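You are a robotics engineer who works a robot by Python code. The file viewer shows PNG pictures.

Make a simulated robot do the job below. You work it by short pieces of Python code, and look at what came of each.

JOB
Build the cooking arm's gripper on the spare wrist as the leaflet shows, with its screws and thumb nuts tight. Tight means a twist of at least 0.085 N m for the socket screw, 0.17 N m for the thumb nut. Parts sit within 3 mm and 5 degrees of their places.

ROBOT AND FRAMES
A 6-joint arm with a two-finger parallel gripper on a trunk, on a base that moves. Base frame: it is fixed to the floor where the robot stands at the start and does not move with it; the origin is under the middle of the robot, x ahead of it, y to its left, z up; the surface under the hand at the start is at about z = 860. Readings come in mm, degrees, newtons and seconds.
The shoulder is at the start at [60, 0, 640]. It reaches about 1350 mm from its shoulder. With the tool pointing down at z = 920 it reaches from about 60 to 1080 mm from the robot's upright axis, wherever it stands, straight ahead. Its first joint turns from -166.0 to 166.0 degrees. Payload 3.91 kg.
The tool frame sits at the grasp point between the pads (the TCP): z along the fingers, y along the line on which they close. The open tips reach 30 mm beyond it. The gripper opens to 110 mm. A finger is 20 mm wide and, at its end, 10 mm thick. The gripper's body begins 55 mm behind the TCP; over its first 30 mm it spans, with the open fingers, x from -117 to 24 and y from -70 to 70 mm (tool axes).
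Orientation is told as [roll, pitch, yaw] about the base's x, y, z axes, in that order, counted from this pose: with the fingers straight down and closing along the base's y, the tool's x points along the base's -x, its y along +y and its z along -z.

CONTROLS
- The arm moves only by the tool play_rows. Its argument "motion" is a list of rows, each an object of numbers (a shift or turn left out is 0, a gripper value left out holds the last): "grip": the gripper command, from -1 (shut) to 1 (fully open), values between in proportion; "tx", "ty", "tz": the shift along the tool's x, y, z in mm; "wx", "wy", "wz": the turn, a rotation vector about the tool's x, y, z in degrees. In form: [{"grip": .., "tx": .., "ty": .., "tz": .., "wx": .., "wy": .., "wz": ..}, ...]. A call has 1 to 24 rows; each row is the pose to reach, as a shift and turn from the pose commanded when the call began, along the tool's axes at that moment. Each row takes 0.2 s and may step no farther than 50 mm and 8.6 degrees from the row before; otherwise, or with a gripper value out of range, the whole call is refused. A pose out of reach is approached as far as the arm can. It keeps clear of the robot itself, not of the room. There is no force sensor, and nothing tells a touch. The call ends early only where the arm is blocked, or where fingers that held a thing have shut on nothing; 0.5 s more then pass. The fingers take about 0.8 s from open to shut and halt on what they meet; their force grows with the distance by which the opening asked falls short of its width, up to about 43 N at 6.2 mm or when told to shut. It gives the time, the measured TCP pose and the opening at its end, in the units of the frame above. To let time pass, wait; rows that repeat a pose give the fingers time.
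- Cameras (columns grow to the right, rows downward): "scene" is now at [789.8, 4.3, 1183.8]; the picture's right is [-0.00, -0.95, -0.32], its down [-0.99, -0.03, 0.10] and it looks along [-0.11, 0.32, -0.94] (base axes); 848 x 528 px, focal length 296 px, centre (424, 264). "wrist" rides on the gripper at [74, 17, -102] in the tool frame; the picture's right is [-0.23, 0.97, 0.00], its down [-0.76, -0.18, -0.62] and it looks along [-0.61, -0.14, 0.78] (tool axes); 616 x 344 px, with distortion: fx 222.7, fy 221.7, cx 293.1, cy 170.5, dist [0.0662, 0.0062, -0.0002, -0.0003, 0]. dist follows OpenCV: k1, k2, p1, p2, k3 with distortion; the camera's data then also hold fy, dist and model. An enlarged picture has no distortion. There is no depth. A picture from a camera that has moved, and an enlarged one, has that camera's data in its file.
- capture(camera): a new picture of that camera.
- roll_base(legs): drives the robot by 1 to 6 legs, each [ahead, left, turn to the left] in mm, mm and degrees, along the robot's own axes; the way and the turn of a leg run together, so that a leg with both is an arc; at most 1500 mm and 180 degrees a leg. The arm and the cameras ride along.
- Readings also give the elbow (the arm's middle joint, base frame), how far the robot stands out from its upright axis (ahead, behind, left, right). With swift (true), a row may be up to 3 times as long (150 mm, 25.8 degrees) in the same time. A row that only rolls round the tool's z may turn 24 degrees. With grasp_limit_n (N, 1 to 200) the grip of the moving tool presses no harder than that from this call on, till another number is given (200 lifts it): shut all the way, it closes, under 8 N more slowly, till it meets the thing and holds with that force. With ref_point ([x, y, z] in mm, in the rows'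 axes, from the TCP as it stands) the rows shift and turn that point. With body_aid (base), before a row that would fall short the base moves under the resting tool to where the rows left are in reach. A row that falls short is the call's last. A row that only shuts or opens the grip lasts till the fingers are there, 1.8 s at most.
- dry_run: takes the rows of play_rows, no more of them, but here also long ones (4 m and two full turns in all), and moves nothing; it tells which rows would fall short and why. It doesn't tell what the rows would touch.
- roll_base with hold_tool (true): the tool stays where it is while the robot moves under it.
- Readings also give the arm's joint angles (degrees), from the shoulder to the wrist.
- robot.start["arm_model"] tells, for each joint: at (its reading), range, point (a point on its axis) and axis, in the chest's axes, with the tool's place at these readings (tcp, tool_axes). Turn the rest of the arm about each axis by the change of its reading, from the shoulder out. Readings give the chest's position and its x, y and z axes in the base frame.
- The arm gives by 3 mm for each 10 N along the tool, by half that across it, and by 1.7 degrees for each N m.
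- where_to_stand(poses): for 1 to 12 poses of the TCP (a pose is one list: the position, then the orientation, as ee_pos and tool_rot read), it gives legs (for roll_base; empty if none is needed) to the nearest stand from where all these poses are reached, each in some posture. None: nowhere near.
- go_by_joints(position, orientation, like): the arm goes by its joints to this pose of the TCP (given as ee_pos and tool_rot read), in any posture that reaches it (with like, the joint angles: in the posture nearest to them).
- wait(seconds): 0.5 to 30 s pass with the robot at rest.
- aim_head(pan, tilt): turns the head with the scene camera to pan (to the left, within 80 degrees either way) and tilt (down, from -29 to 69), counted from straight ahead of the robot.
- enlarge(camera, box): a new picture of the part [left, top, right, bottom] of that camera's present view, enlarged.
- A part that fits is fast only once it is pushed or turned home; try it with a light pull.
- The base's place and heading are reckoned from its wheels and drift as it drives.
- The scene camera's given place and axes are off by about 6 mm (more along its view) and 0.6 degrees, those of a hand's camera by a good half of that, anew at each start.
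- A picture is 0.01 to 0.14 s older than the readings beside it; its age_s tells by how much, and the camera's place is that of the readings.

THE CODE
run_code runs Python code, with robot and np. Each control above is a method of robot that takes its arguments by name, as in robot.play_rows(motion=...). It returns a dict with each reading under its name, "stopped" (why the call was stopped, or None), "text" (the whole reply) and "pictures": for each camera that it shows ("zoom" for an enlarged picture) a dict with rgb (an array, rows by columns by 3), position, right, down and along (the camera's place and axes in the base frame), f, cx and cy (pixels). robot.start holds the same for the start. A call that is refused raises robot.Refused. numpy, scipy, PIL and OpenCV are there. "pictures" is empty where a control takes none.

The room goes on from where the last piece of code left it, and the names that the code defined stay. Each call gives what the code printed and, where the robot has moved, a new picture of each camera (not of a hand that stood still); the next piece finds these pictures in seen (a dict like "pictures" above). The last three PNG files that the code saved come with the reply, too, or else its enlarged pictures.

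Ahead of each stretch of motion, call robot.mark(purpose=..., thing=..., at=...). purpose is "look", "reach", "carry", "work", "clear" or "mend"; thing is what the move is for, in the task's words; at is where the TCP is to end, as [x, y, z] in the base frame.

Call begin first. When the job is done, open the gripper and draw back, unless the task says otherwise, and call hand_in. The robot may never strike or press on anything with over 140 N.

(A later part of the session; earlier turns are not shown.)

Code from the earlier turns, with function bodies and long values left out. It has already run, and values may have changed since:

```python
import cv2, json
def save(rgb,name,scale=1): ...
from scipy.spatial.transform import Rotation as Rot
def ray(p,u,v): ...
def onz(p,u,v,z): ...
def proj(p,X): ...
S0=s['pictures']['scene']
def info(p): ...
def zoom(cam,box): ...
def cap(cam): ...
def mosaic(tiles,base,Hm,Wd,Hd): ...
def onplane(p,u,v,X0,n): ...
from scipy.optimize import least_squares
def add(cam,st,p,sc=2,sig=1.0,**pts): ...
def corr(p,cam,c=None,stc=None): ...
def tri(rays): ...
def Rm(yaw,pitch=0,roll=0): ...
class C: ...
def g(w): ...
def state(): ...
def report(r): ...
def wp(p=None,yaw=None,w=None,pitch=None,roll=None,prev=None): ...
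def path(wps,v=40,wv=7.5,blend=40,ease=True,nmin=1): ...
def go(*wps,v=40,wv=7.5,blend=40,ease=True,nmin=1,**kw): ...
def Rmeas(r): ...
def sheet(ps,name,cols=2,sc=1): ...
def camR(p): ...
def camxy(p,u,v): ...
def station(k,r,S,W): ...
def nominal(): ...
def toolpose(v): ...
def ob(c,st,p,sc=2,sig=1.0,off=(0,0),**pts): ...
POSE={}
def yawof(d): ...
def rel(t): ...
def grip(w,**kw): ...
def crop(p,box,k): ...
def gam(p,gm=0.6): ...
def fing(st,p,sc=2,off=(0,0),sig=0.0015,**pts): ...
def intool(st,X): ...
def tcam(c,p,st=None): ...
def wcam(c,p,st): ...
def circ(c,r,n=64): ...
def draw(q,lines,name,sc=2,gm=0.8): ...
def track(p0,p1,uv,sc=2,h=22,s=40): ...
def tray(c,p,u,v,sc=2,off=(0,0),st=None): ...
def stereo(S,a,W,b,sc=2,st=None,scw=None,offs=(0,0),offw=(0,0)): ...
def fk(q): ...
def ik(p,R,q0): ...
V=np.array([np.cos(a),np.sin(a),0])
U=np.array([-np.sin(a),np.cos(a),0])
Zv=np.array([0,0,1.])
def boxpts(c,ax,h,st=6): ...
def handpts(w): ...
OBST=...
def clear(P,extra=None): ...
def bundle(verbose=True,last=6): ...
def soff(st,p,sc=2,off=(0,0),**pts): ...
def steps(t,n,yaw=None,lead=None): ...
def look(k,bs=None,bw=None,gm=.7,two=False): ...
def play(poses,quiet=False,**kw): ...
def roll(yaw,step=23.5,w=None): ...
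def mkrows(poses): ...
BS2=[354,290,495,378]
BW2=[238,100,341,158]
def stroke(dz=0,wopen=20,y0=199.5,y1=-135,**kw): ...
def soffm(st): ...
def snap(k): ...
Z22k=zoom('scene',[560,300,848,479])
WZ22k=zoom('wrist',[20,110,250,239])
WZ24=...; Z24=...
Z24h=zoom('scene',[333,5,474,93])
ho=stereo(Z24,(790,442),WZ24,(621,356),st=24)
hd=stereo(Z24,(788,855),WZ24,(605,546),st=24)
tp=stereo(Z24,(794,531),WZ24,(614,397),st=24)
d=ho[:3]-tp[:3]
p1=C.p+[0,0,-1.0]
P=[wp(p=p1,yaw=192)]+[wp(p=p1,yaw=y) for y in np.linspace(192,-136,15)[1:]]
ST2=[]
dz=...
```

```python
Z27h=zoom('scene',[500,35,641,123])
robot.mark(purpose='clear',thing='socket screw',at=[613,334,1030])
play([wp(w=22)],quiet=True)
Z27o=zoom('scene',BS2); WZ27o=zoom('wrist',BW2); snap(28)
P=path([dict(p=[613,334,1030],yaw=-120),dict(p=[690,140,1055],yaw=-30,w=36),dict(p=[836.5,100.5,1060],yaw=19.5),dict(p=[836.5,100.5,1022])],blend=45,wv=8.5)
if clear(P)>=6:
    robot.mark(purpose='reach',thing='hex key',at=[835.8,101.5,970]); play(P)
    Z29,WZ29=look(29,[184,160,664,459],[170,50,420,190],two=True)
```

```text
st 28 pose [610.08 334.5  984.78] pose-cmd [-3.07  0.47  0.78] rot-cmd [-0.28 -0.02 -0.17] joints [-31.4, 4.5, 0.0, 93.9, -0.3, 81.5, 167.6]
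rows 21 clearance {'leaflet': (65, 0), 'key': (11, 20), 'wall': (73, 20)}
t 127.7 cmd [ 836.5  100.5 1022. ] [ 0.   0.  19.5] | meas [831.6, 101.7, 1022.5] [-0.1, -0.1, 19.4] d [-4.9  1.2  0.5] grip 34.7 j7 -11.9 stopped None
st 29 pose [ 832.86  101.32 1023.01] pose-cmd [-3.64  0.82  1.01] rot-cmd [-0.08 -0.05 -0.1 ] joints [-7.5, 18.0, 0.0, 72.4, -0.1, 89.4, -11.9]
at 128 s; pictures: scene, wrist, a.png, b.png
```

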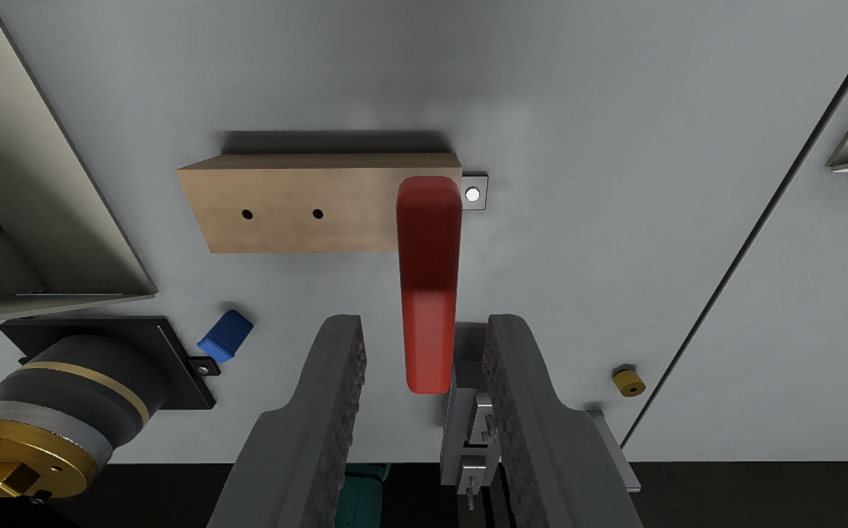

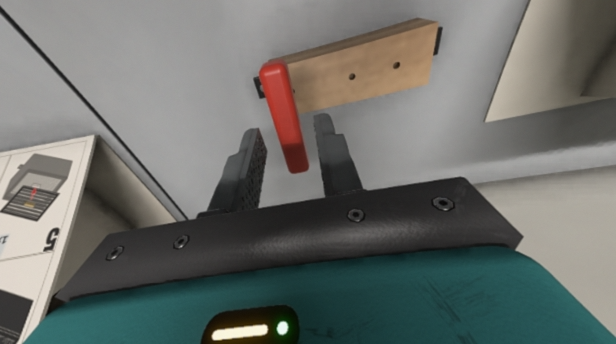

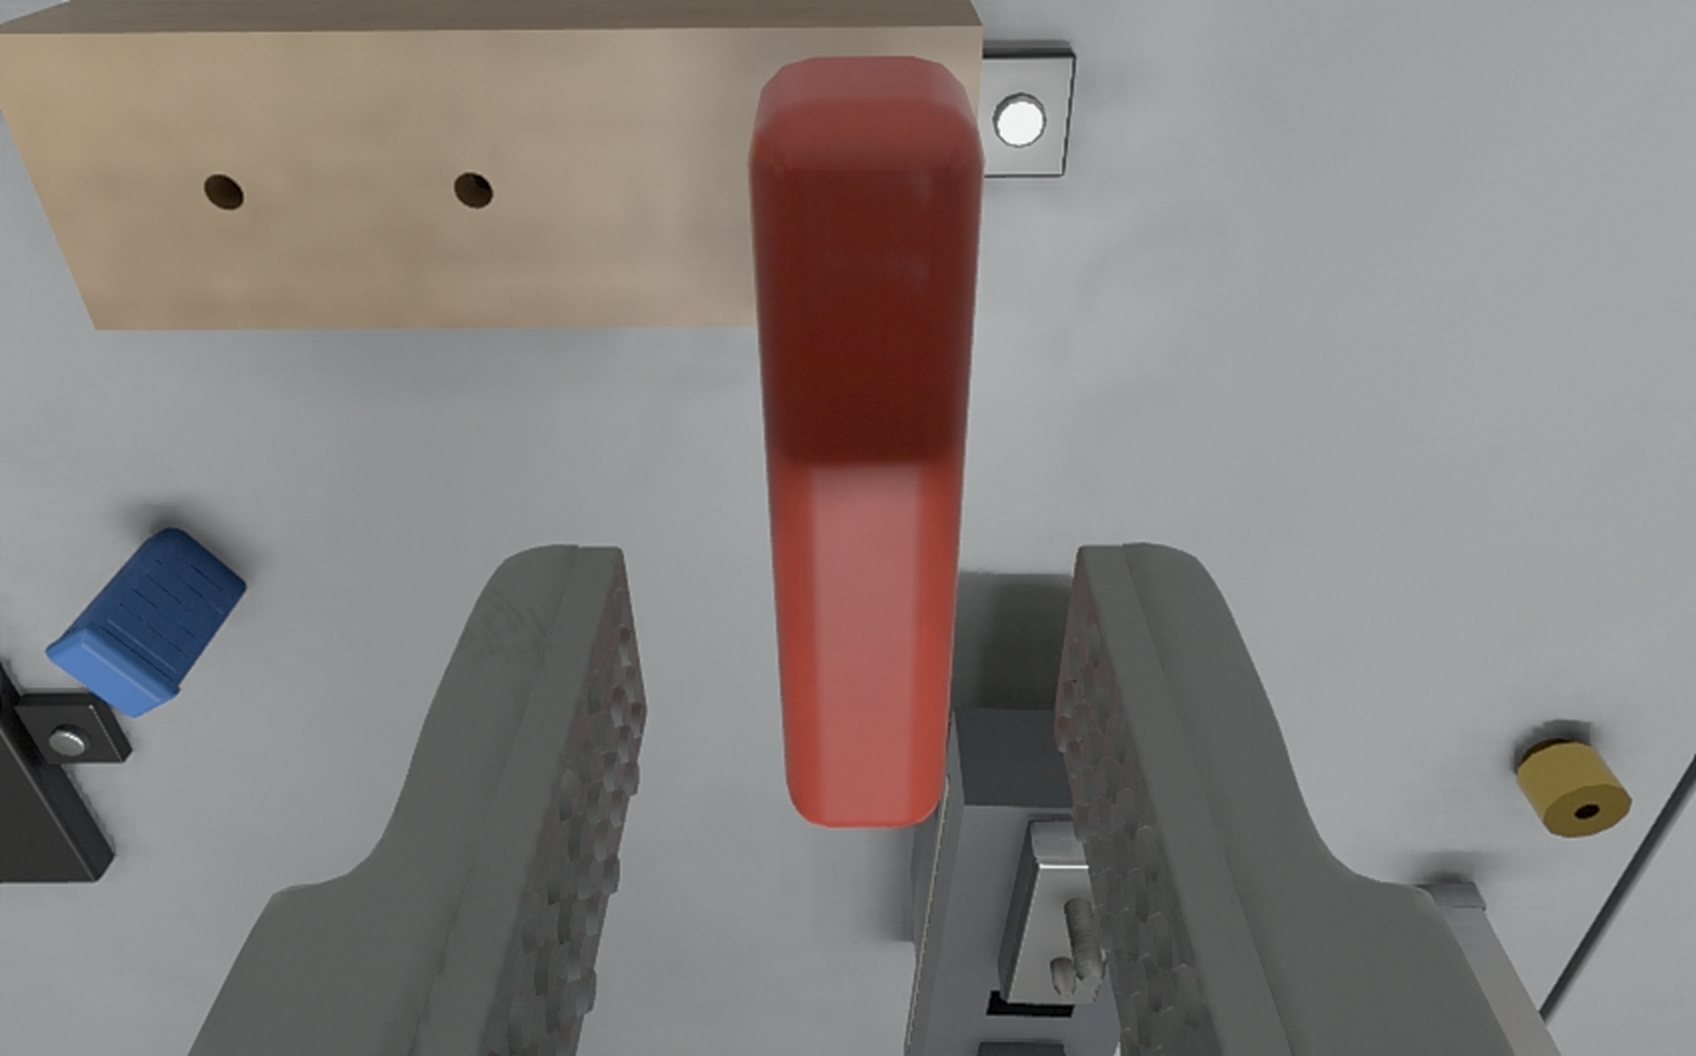

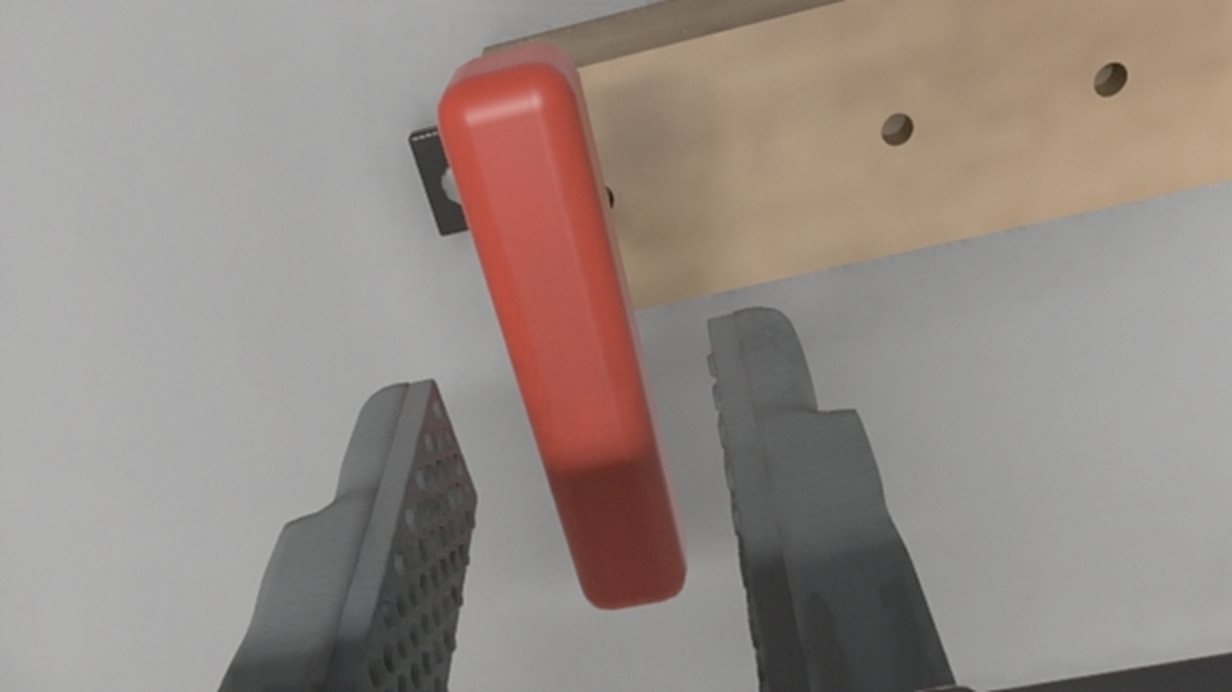

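```python
def hullplanes(q,mask,eps=0.8):
    n,lab,stt,_=cv2.connectedComponentsWithStats(mask.astype(np.uint8)); k=1+stt[1:,4].argmax()
    ys,xs=np.nonzero(lab==k); h=cv2.convexHull(np.stack([xs,ys],1).astype(np.float32)+0.5); h=cv2.approxPolyDP(h,eps,True)[:,0]
    cen=ray(q,*h.mean(0))[1]; out=[]
    for a_,b_ in zip(h,np.roll(h,-1,0)):
        o,d1=ray(q,*a_); d2=ray(q,*b_)[1]; n_=np.cross(d1,d2); n_/=np.linalg.norm(n_)
        out.append((o,n_ if n_@cen<0 else -n_))
    return out
def red(p):
    a=p['rgb'].astype(float); return cv2.morphologyEx(((a[...,0]>1.7*a[...,1])&(a[...,0]>30)).astype(np.uint8),cv2.MORPH_OPEN,np.ones((3,3)))
def fitbox(PL,x0,free,R_=np.eye(3)):
    o=np.array([p[0] for p in PL]); n=np.array([p[1] for p in PL]); x0=np.array(x0,float)
    def f(y):
        x=x0.copy(); x[free]=y; R=Rot.from_rotvec(np.radians(x[3:6])).as_matrix()@R_
        return ((x[:3]-o)*n).sum(1)+np.abs(n@R)@(x[6:9]-x[9])+x[9]
    s_=least_squares(f,x0[free],loss='soft_l1',f_scale=0.2); x=x0.copy(); x[free]=s_.x; print('fit',x,'rms %.2f'%np.sqrt((s_.fun**2).mean()),len(n)); return x
PL=hullplanes(tcam('s',Z29,29),red(Z29))+hullplanes(tcam('w',WZ29),red(WZ29))
x=fitbox(PL,[0,0,47,0,0,0,40,8,9,4],[0,1,2,4,5,6,7,8,9]); print(POSE[29][0]+POSE[29][1]@x[:3])
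h1=stereo(Z29,(223.5,191.5),WZ29,(1110.5,79.5),st=29); h2=stereo(Z29,(473.5,190),WZ29,(897.5,130),st=29); print(h1,h2,'key hole',h2+(h2-h1)*1.5)
sheet([gam(Z22k,.7),gam(WZ22k,.7)],'a.png')
```

```text
fit [-1.19 -1.52 44.8   0.    0.42 -0.11 42.38  8.63  6.86  5.54] rms 0.26 35
[834.53 100.22 978.22]
[ -3.44 100.37 123.28   0.  ] [ -3.53  60.27 123.2    0.09] key hole [ -3.68   0.12 123.07   0.22]
a.png cell 900 600
at 128 s; pictures: a.png
```

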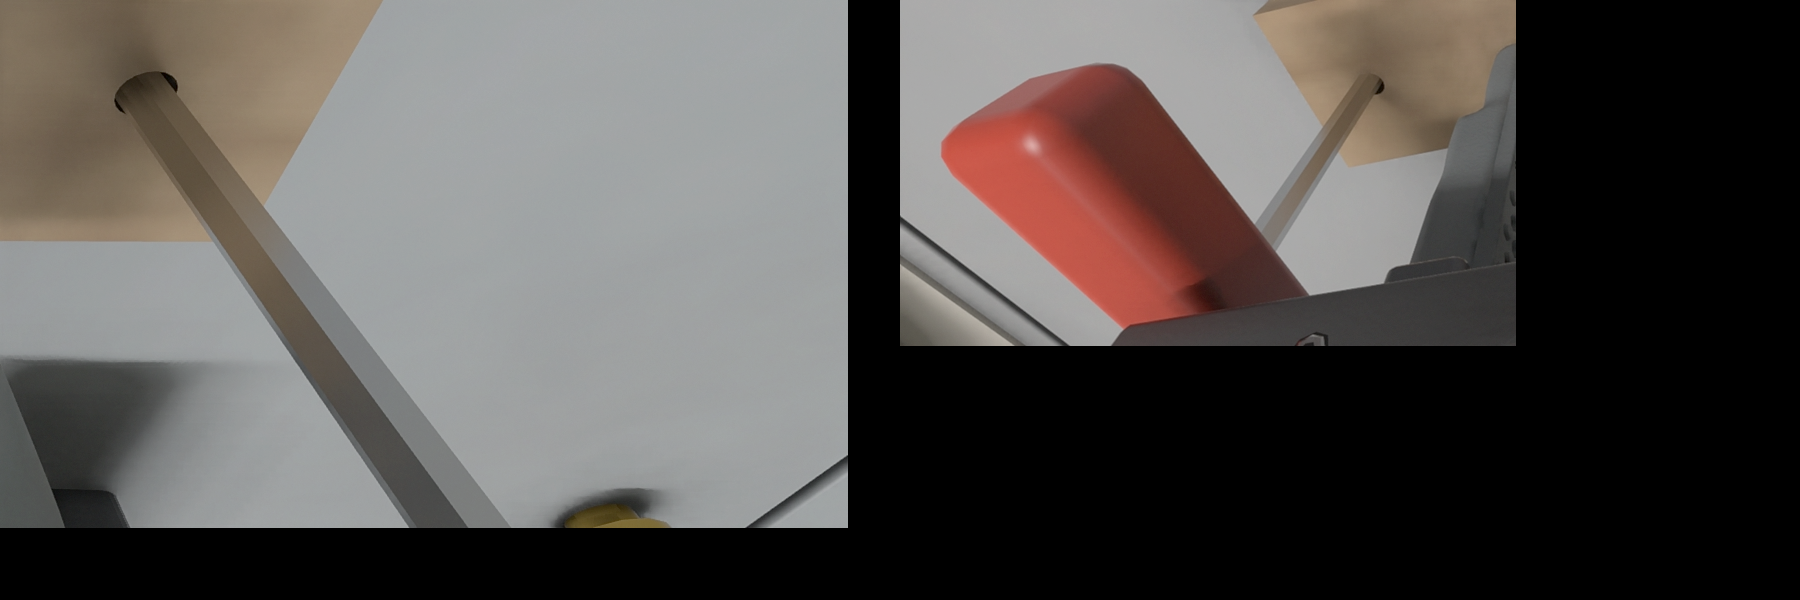

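```python
def midplane(q,e1,e2,sc=1,off=(0,0)):
    ns=[]
    for e in (e1,e2):
        o,d1=ray(q,(e[0]-off[0])/sc,(e[1]-off[1])/sc); d2=ray(q,(e[2]-off[0])/sc,(e[3]-off[1])/sc)[1]; n=np.cross(d1,d2); ns.append(n/np.linalg.norm(n))
    n=ns[0]+ns[1]; return o,n/np.linalg.norm(n)
def lineat(pl,z):
    A=np.array([n[:2] for o,n in pl]); b=np.array([n@o-n[2]*z for o,n in pl]); return np.append(np.linalg.lstsq(A,b,rcond=None)[0],z)
pl=[midplane(wcam('s',Z22k,22),(122,112,410,527),(177,90,510,527)),midplane(wcam('w',WZ22k,22),(1358,78,1255,224),(1379,90,1274,249),off=(900,0))]
a_,b_=lineat(pl,900),lineat(pl,977); print(a_,b_,'lean V,U',np.degrees((b_-a_)@V/77),np.degrees((b_-a_)@U/77))
print(POSE[29][0]+POSE[29][1]@np.array([-3.68,0.12,123.07]))
def red(p):
    a=p['rgb'].astype(float); return cv2.morphologyEx(((a[...,0]>1.45*a[...,1])&(a[...,0]>30)).astype(np.uint8),cv2.MORPH_OPEN,np.ones((3,3)))
PL=hullplanes(wcam('s',Z29,29),red(Z29))+hullplanes(wcam('w',WZ29,29),red(WZ29))+hullplanes(wcam('s0',S0,3),(S0['rgb'][...,0]>1.8*S0['rgb'][...,1].astype(float))&(np.arange(528)[:,None]<250),.5)
x=fitbox(PL,[834,100,977,0,0,0,40,8,9,4],[0,1,2,3,4,5,6,7,8,9],np.array([V,U,Zv]).T); print(x[3:6]@V,x[3:6]@U)
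```

```text
[836.1  101.21 900.  ] [834.11  99.04 977.  ] lean V,U -1.932499723931939 -1.0284694319290408
[836.4  102.49 899.94]
fit [834.09 100.22 976.21   2.65   0.45   0.17  41.68   8.59   9.31   4.94] rms 0.29 57
2.6498947671052093 -0.46193806642891305
at 128 s; pictures: none, as the robot has not moved
```

```python
go(dict(p=rel([-0.3,-0.5,51.8]),pitch=-1.9,w=28),v=20)
Z30,WZ30=look(30,[124,150,724,524],[150,50,430,206],two=True)
PL=hullplanes(tcam('w',WZ30),red(WZ30))
```

```text
t 129.0 cmd [836.95 100.13 970.2 ] [ 0.  -1.9 19.5] | meas [835.3, 100.9, 972.6] [0.0, -1.6, 19.4] d [-1.65  0.77  2.4 ] grip 29.2 j7 -12.0 stopped None
st 30 pose [835.59 101.13 971.96] pose-cmd [-1.36  1.    1.76] rot-cmd [-0.19  0.26 -0.09] joints [-7.4, 17.5, 0.0, 78.4, 0.2, 82.3, -12.0]
at 129 s; pictures: scene, wrist, a.png, b.png
```

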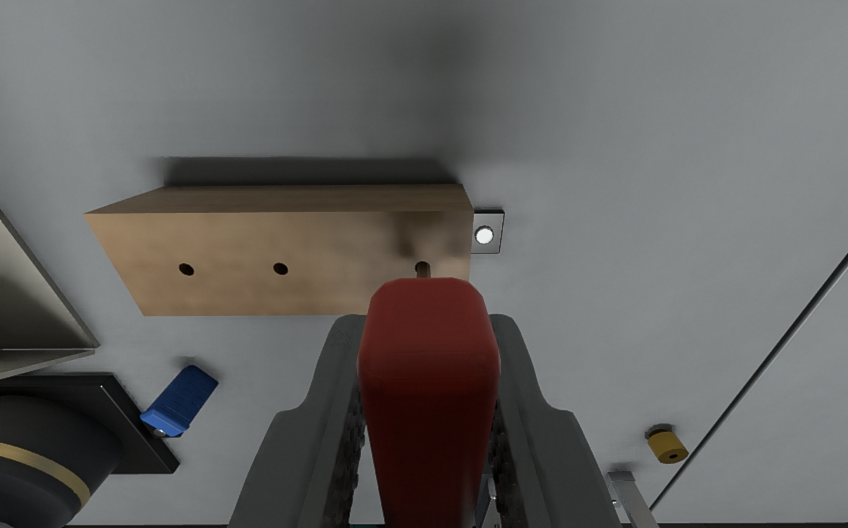

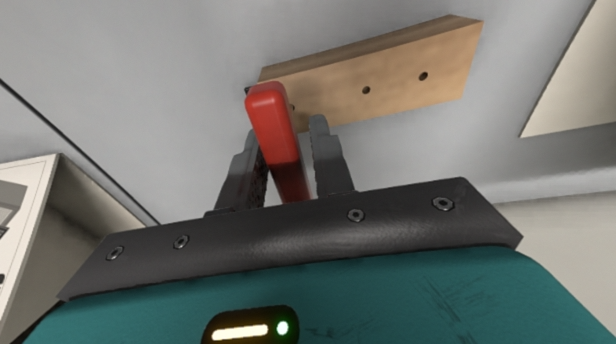

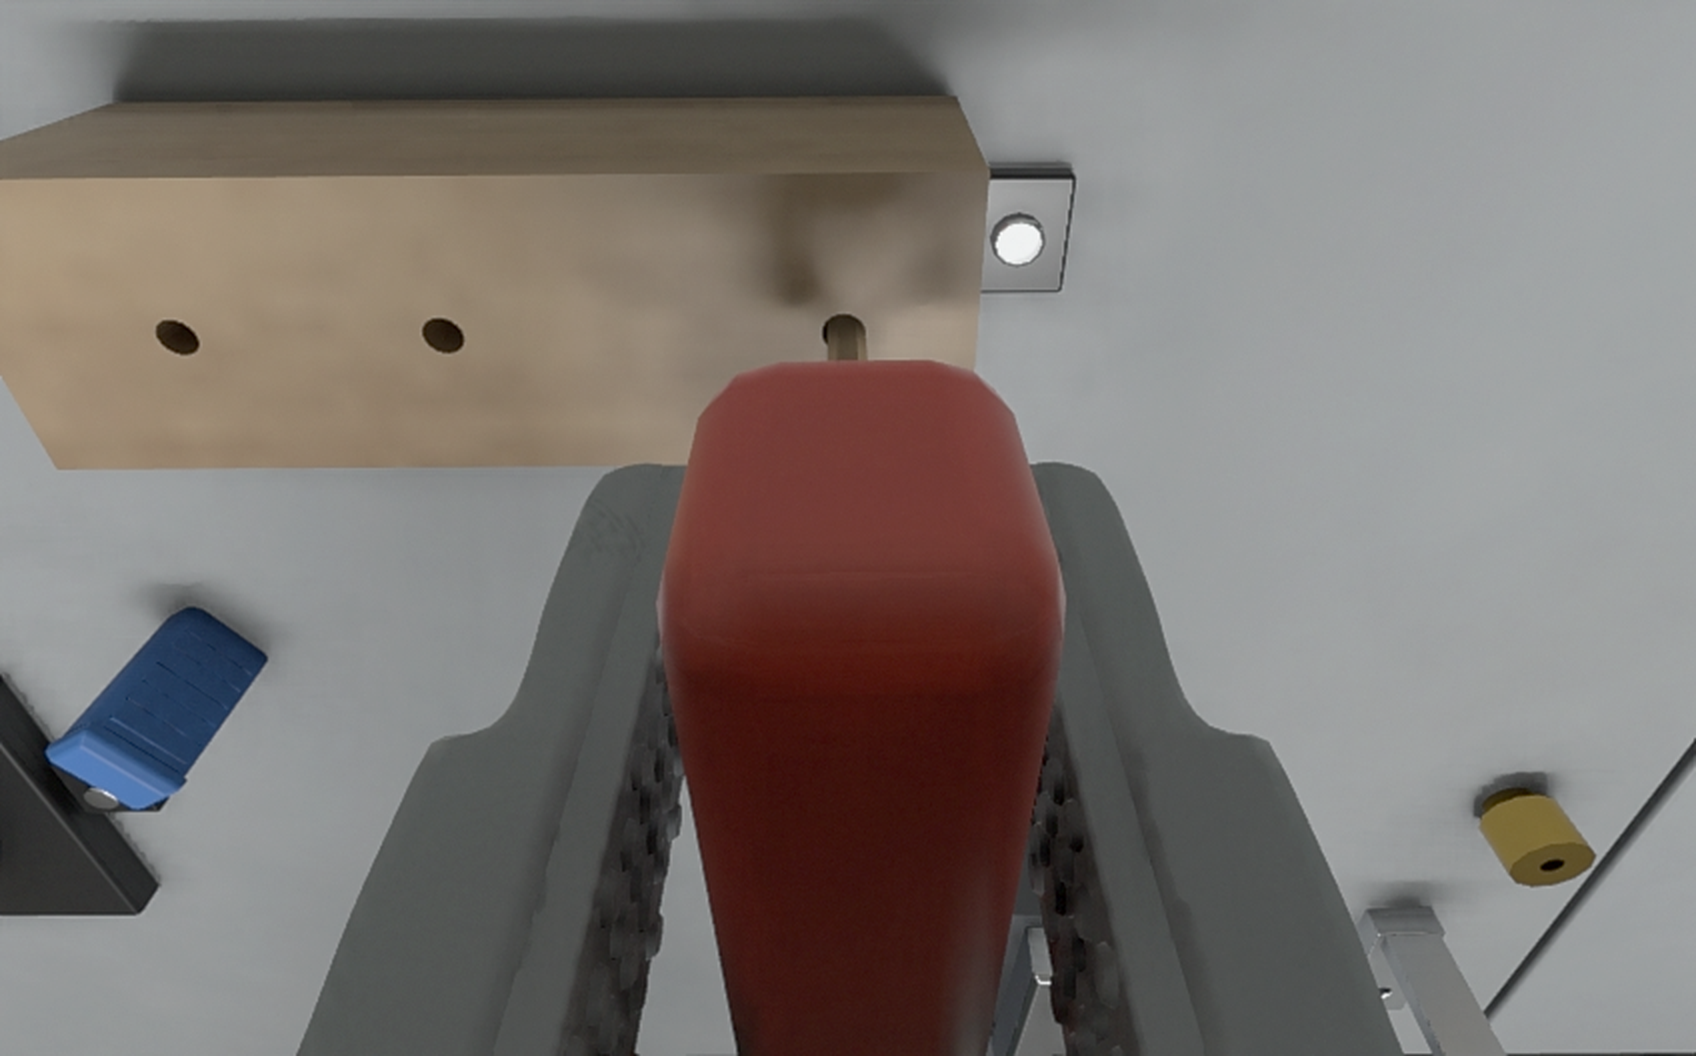

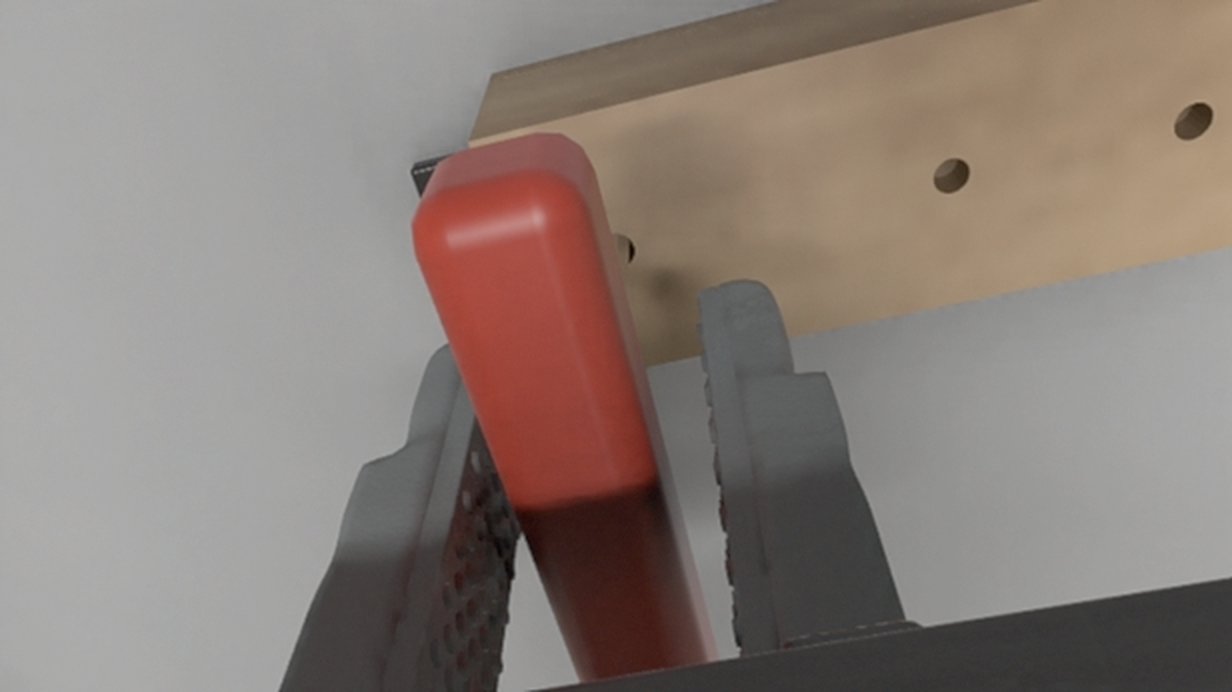

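```python
h1=stereo(Z30,(177.5,337),WZ30,(1194,121),st=30); h2=stereo(Z30,(443,335.5),WZ30,(952,176),st=30); print(h1,h2,'key hole',h2+(h2-h1)*1.5)
KEYHOLE=POSE[30][0]+POSE[30][1]@(h2+(h2-h1)*1.5)[:3]; print(KEYHOLE)
p1=rel([0.5,0,0])
play([wp(p=p1,w=22),wp(p=p1,w=0)],grasp_limit_n=200)
KEYGRASP=state(); KEYZ=C.last['ee_pos'][2]
robot.mark(purpose='carry',thing='hex key',at=[543.8,311.4,1060])
play([wp(p=rel([0,0,-z])) for z in (4,12,26,44,62)])
Z31,WZ31=look(31,[354,190,495,278],[245,70,348,128],two=True)
```

```text
[  1.18 101.09  71.76   0.11] [ 1.04 61.02 71.68  0.09] key hole [ 0.83  0.91 71.55  0.06]
[836.41 102.26 900.42]
t 130.1 cmd [836.48  99.96 970.18] [ 0.  -1.9 19.5] | meas [835.0, 101.1, 973.1] [-0.1, -1.8, 19.4] d [-1.48  1.14  2.92] grip 17.3 j7 -12.1 stopped None
t 131.5 cmd [ 834.54   99.28 1032.15] [ 0.  -1.9 19.5] | meas [832.2, 99.4, 1033.8] [-0.2, -2.0, 19.4] d [-2.34  0.12  1.65] grip 17.1 j7 -12.1 stopped None
st 31 pose [ 831.68   99.16 1033.04] pose-cmd [-2.87 -0.12  0.9 ] rot-cmd [-0.12 -0.16 -0.1 ] joints [-7.3, 17.1, 0.0, 72.6, 0.3, 88.0, -12.1]
at 131 s; pictures: scene, wrist, a.png, b.png
```

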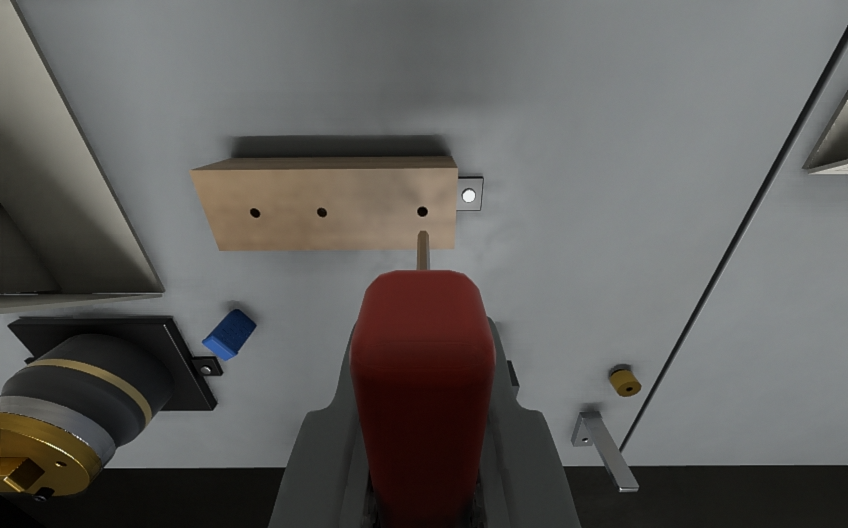

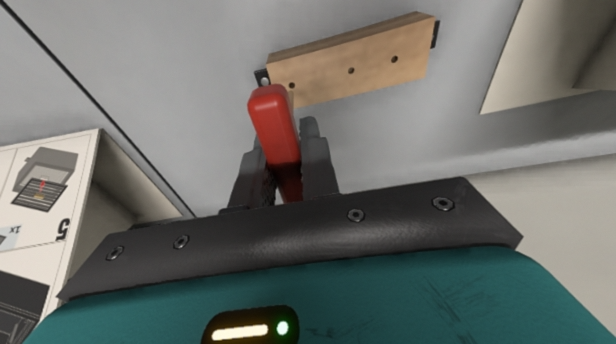

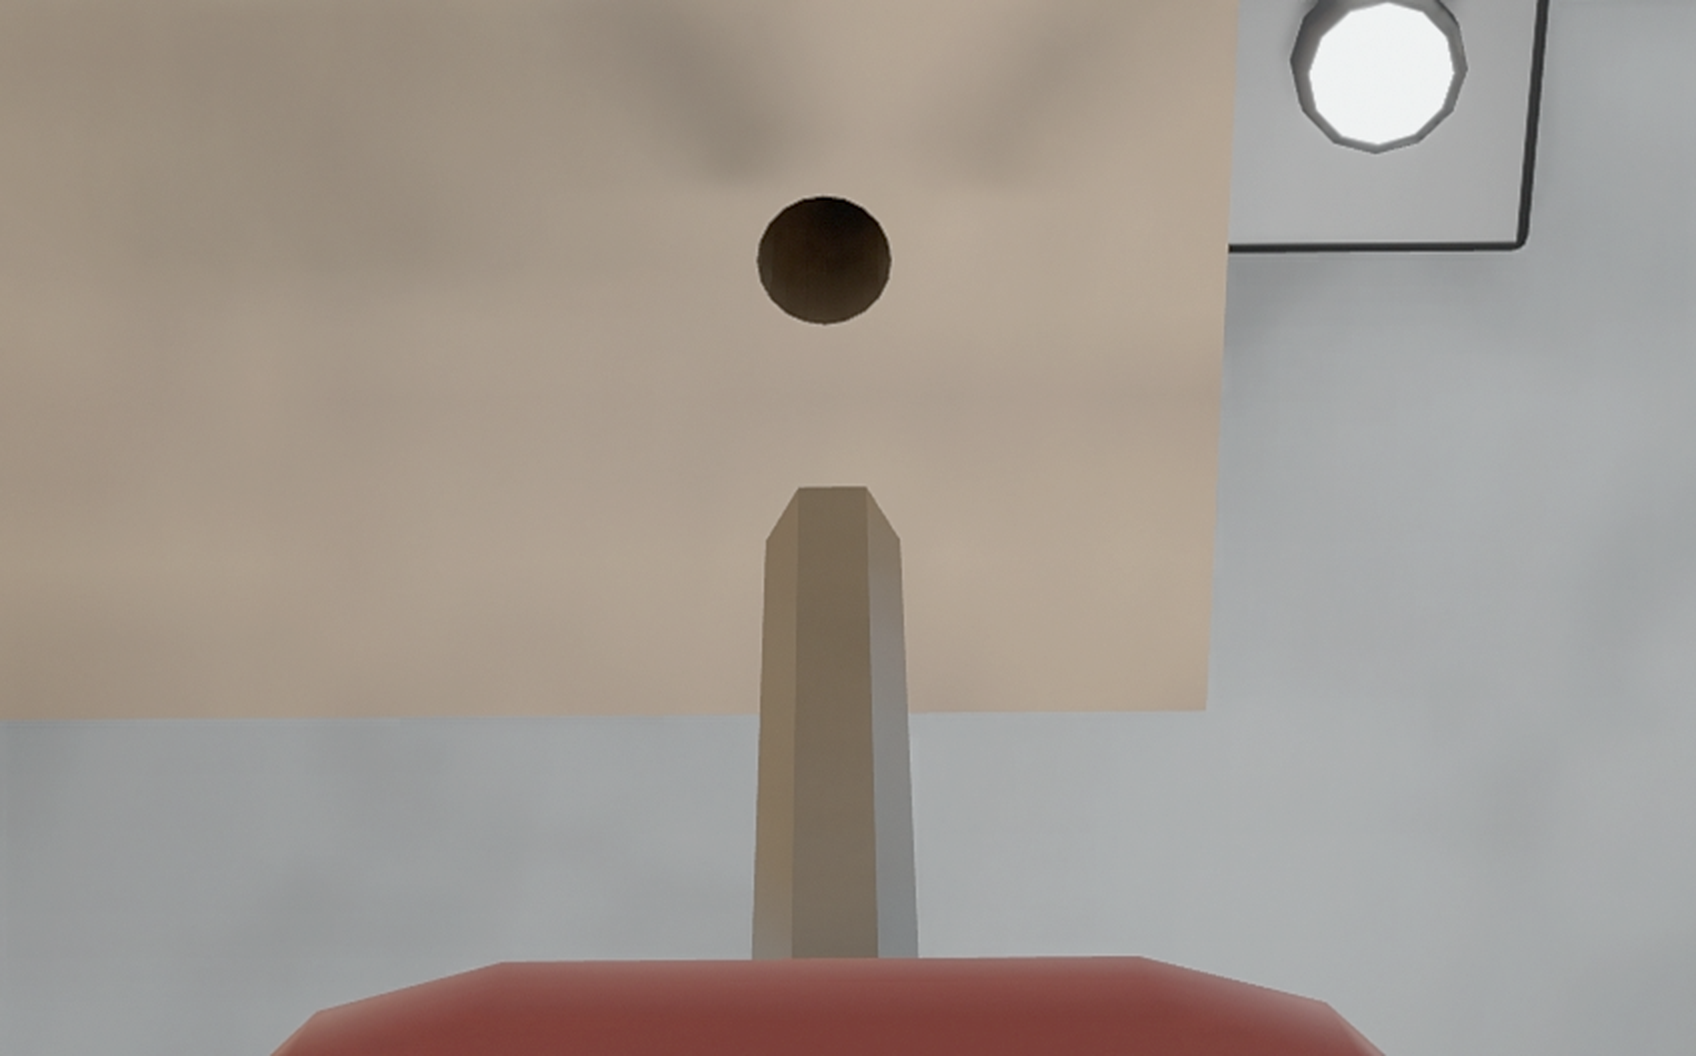

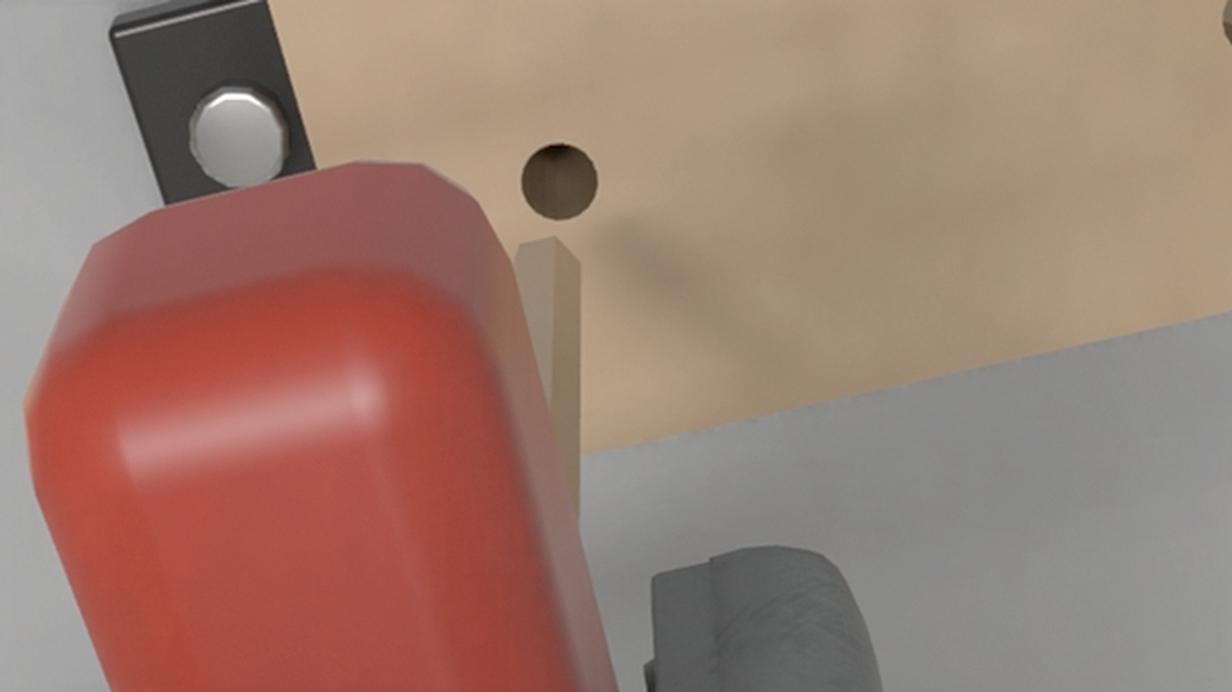

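```python
cL=stereo(Z31,(766,540),WZ31,(581,263),st=31); q=tcam('s',Z31,31); cR=onz(q,900/2,539/2,cL[2]); KT=(cL[:3]+cR)/2; print(cL,cR,KT)
kh=stereo(Z31,(824.5,260),WZ31,(560,181.5),st=31); print(kh,POSE[31][0]+POSE[31][1]@kh[:3],'dia',np.linalg.norm(onz(q,757/2,130,kh[2])-onz(q,892/2,130,kh[2])))
def hexang(q,pts,z,sc=2,cen=None):
    P=np.array([onz(q,u/sc,v/sc,z) for u,v in pts]); c=P.mean(0) if cen is None else cen; a=np.arctan2(*(P-c)[:,1::-1].T)
    return c,np.degrees(np.angle(np.exp(6j*a).mean()))/6,np.linalg.norm((P-c)[:,:2],axis=1)
print(hexang(wcam('s',Z24h,24),[(878,703),(993,575),(960,381),(805,322),(689,457),(722,645)],957.5))
def ortho(q,c,half=8,k=30,ax=(np.array([0,-1.,0]),np.array([-1.,0,0]))):
    n=int(2*half*k); a_=(np.arange(n)+.5)/k-half; A,B=np.meshgrid(a_,a_)
    X=np.array(c)+A.reshape(-1,1)*ax[0]+B.reshape(-1,1)*ax[1]; uv=(proj(q,X)-.5).astype(np.float32).reshape(n,n,2)
    return dict(rgb=cv2.remap(q['rgb'],uv[...,0],uv[...,1],cv2.INTER_CUBIC))
sheet([gam(Z27o,.45),gam(WZ27o,.45),gam(ortho(wcam('s',Z27o,28),[611.6,335.3,957.5]),.45),gam(ortho(wcam('w',WZ27o,28),[611.6,335.3,957.5]),.45)],'a.png')
```

```text
[  1.31   3.64 104.96   0.01] [  1.29  -2.16 104.96] [  1.3    0.74 104.96]
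[ -0.82   1.3  132.8    0.09] [836.54 101.85 900.35] dia 6.707293727895942
(array([543.69, 310.95, 957.5 ]), np.float64(-29.92838119410274), array([2.93, 2.94, 3.  , 2.91, 2.91, 3.04]))
a.png cell 900 600
at 131 s; pictures: a.png
```

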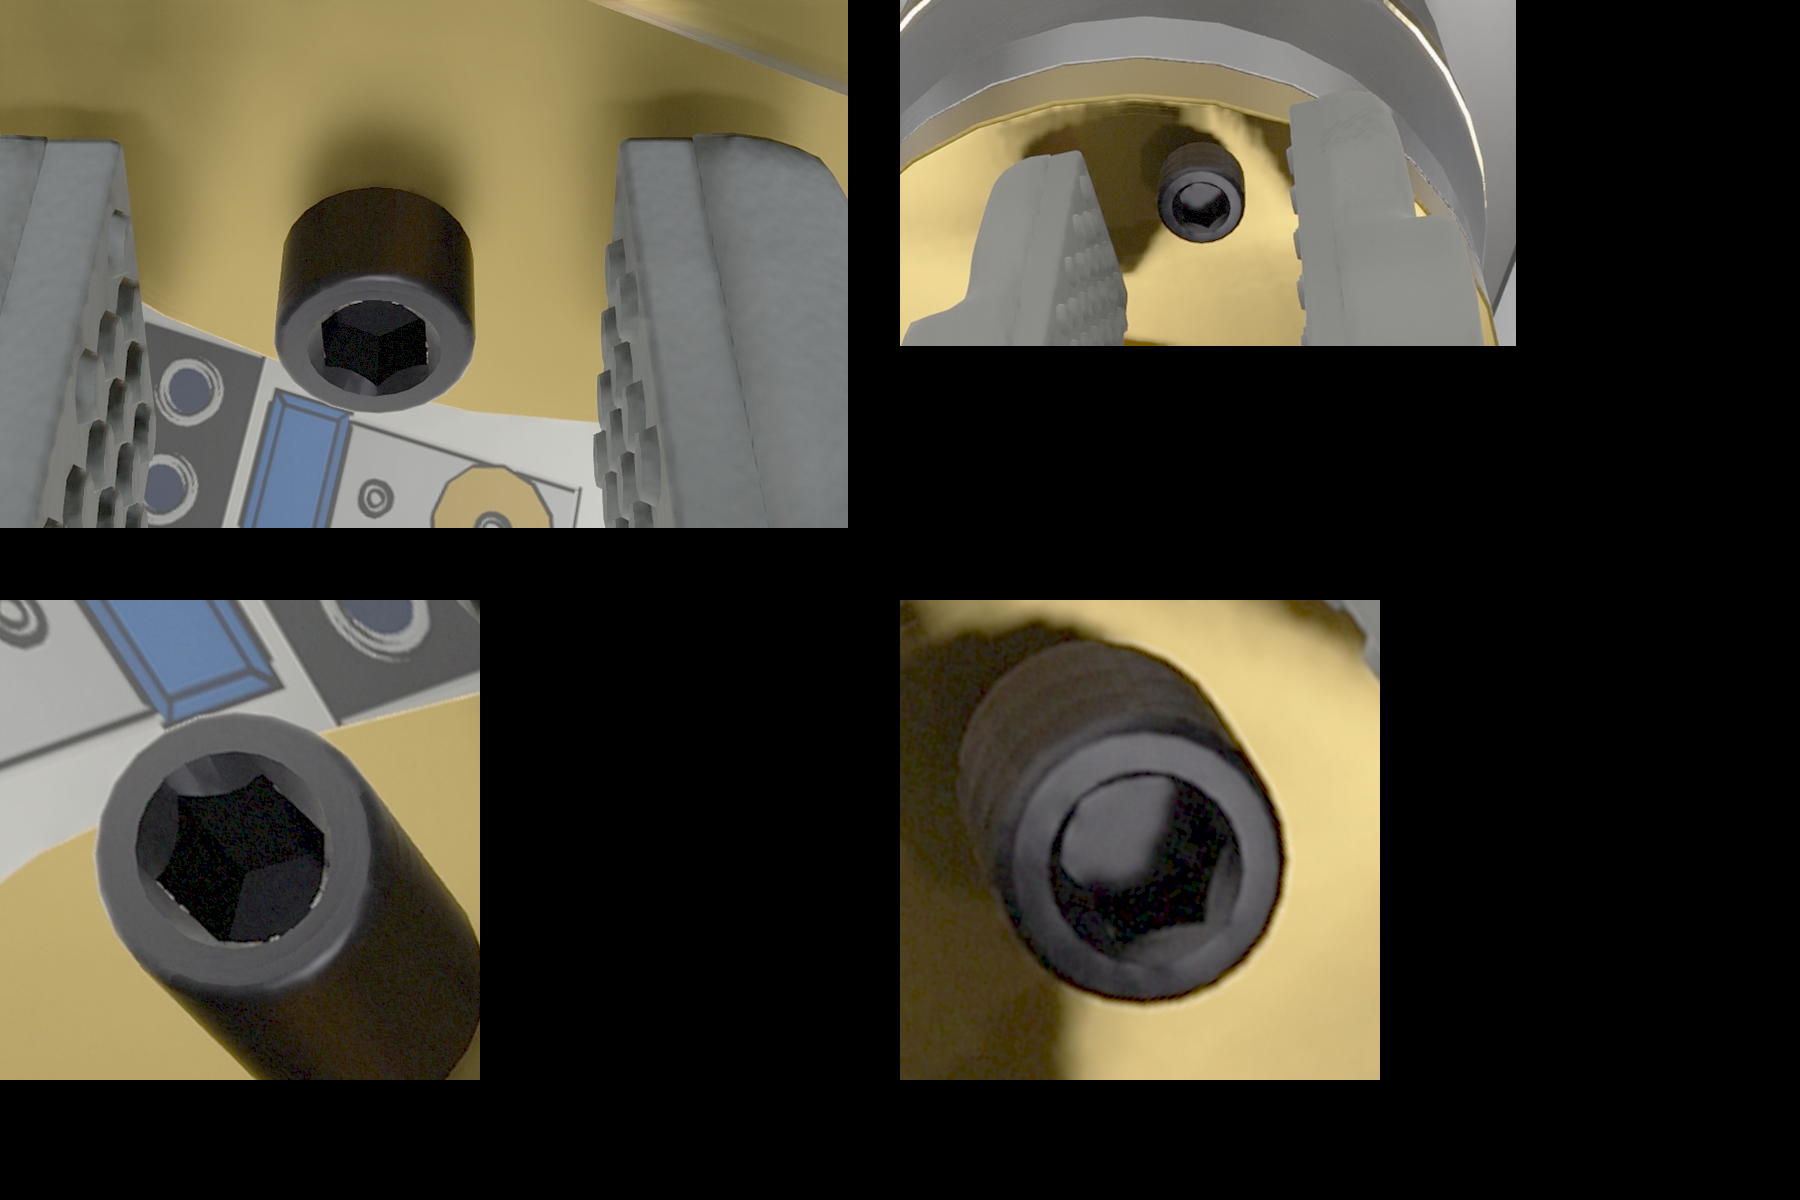

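```python
OBST.pop('key')
ERR=np.array([-2.2,1.2,0.2])
SN=np.array([543.75,311.3,957.9]); SF=np.array([611.65,335.3,957.9])
tg=SN+[0,0,4]-Rm(60)@KT-ERR
P=path([dict(p=[820,100,1075],pitch=0,yaw=23),dict(p=[680,170,1095],yaw=42),dict(p=tg+[0,0,25],yaw=60),dict(p=tg)],blend=45,v=36)
if clear(P,extra=[[0,0,105],[0,0,80],[42,0,0],[-42,0,0]])>15:
    play(P)
    BK=[354,180,495,268]; BKW=[245,65,348,123]
    Z32,WZ32=look(32,BK,BKW,two=True)
```

```text
rows 14 clearance {'leaflet': (109, 6), 'wall': (81, 0)}
t 134.7 cmd [ 547.24  310.86 1066.66] [ 0.  0. 60.] | meas [544.0, 312.3, 1067.6] [0.1, 0.3, 59.6] d [-3.24  1.44  0.94] grip 17.1 j7 -26.8 stopped None
st 32 pose [ 543.65  312.13 1067.2 ] pose-cmd [-3.59  1.27  0.54] rot-cmd [-0.1   0.18 -0.35] joints [-32.9, -2.0, 0.0, 92.6, 0.0, 89.4, -26.8]
at 135 s; pictures: scene, wrist, a.png, b.png
```

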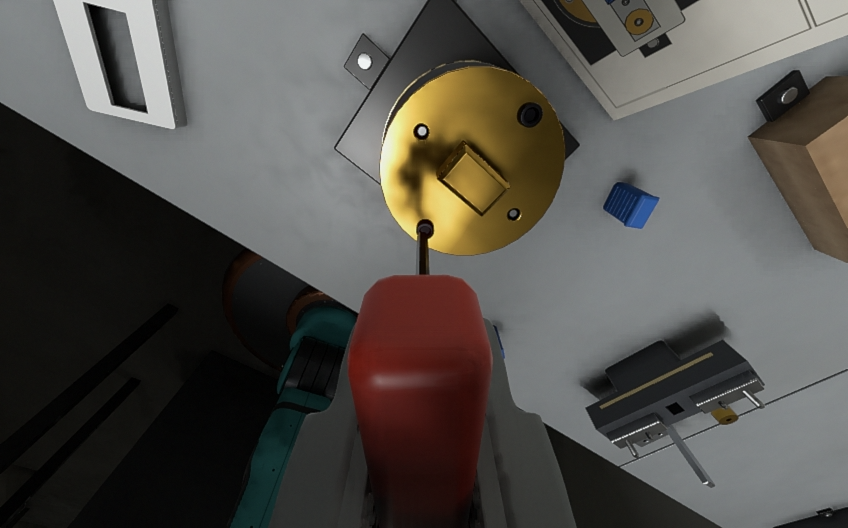

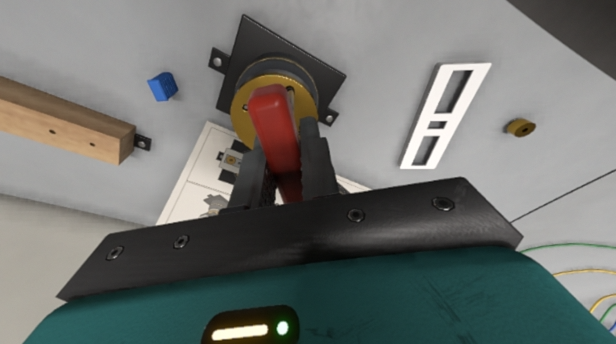

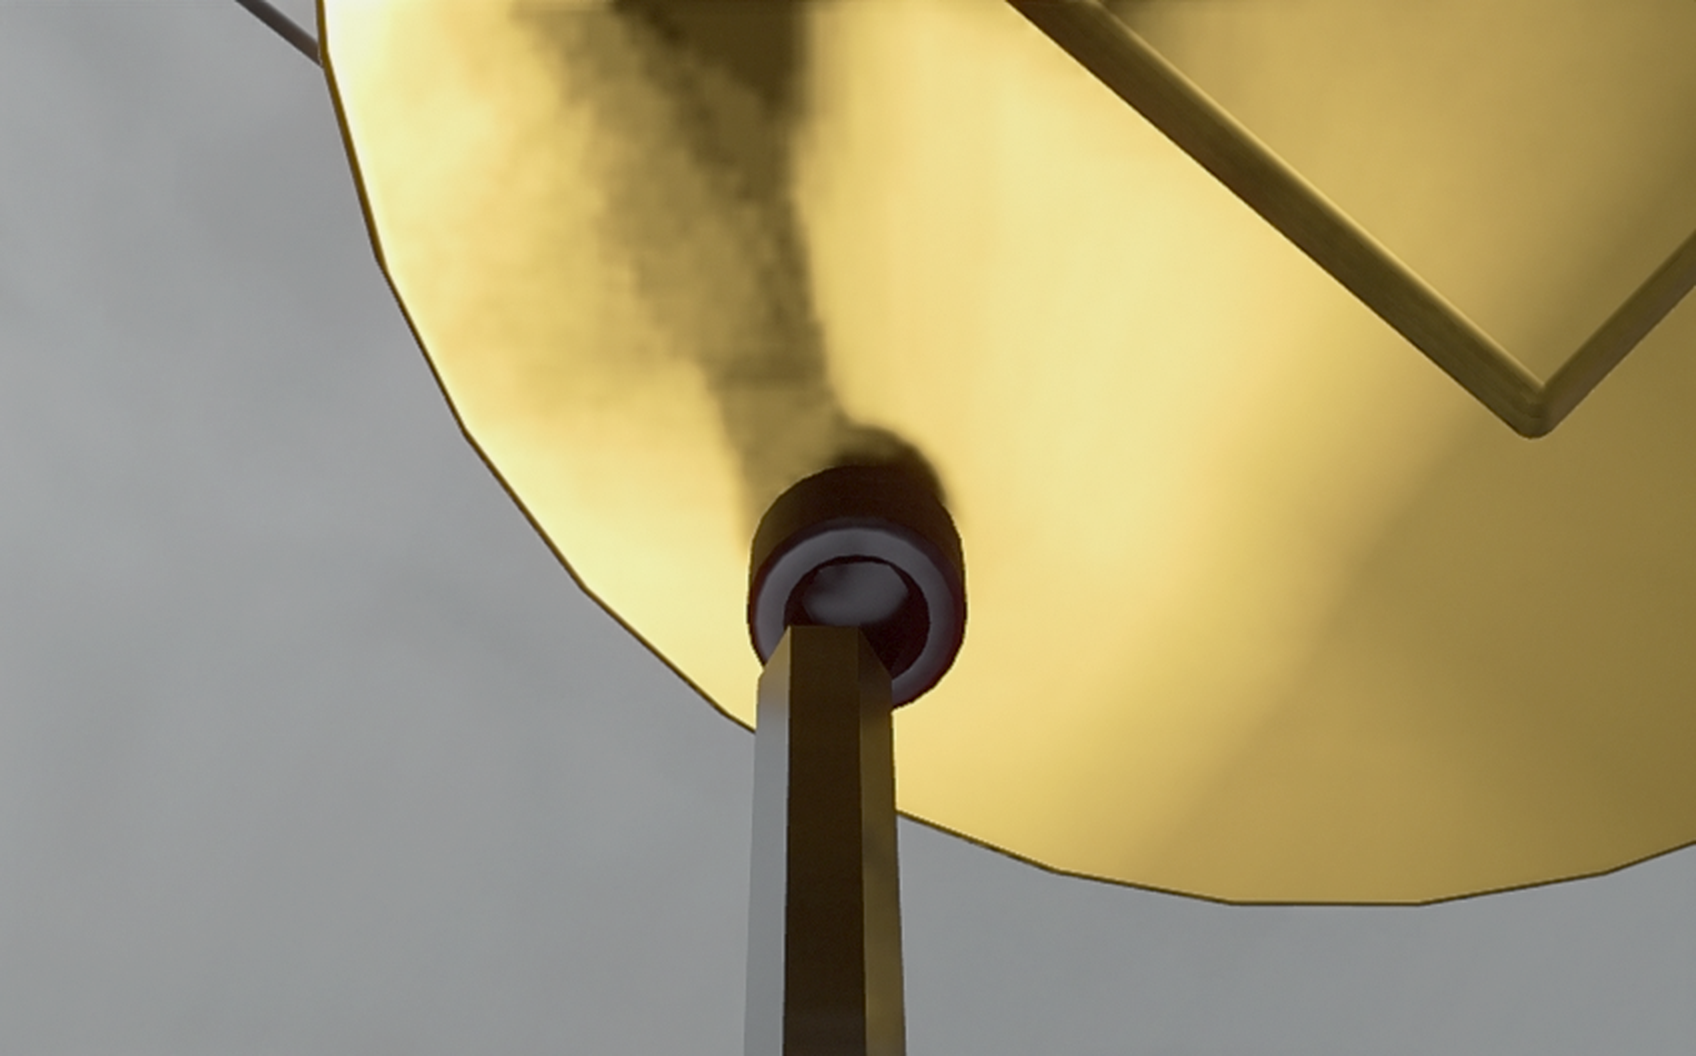

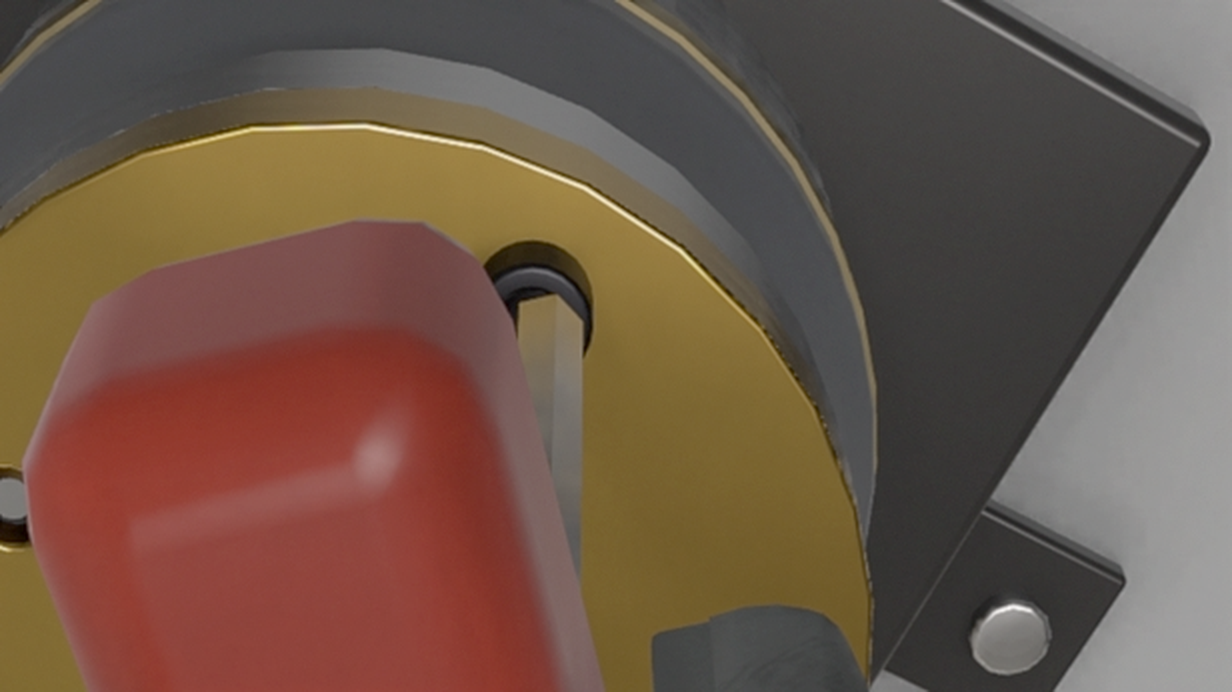

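```python
so=stereo(Z32,(857,621),WZ32,(538,321),st=32); cL=stereo(Z32,(757,679),WZ32,(584,322),st=32); print(so,cL-[0,2.9,0,0],KT)
d=so[:3]-(cL[:3]-[0,2.9,0]); print(d)
WZ32cov=zoom('wrist',[360,50,590,179])
play([wp(p=rel([d[0]*.5*f,d[1]*.5*f,(d[2]-1.8)*f]),yaw=60+.3*f) for f in (.5,1)])
Z33,WZ33=look(33,BK,BKW,two=True)
```

```text
[  0.68  -0.34 109.5    0.6 ] [  1.32   0.88 104.88   0.14] [  1.3    0.74 104.96]
[-0.64 -1.22  4.62]
t 135.3 cmd [ 547.93  310.83 1063.84] [ 0.   0.  60.3] | meas [545.7, 311.5, 1064.8] [0.1, 0.2, 60.2] d [-2.23  0.67  0.96] grip 17.1 j7 -27.4 stopped None
st 33 pose [ 545.43  311.93 1064.41] pose-cmd [-2.49  1.1   0.57] rot-cmd [-0.1   0.24 -0.08] joints [-32.8, -1.9, 0.0, 92.7, 0.0, 89.3, -27.4]
at 135 s; pictures: scene, wrist, a.png, b.png
```

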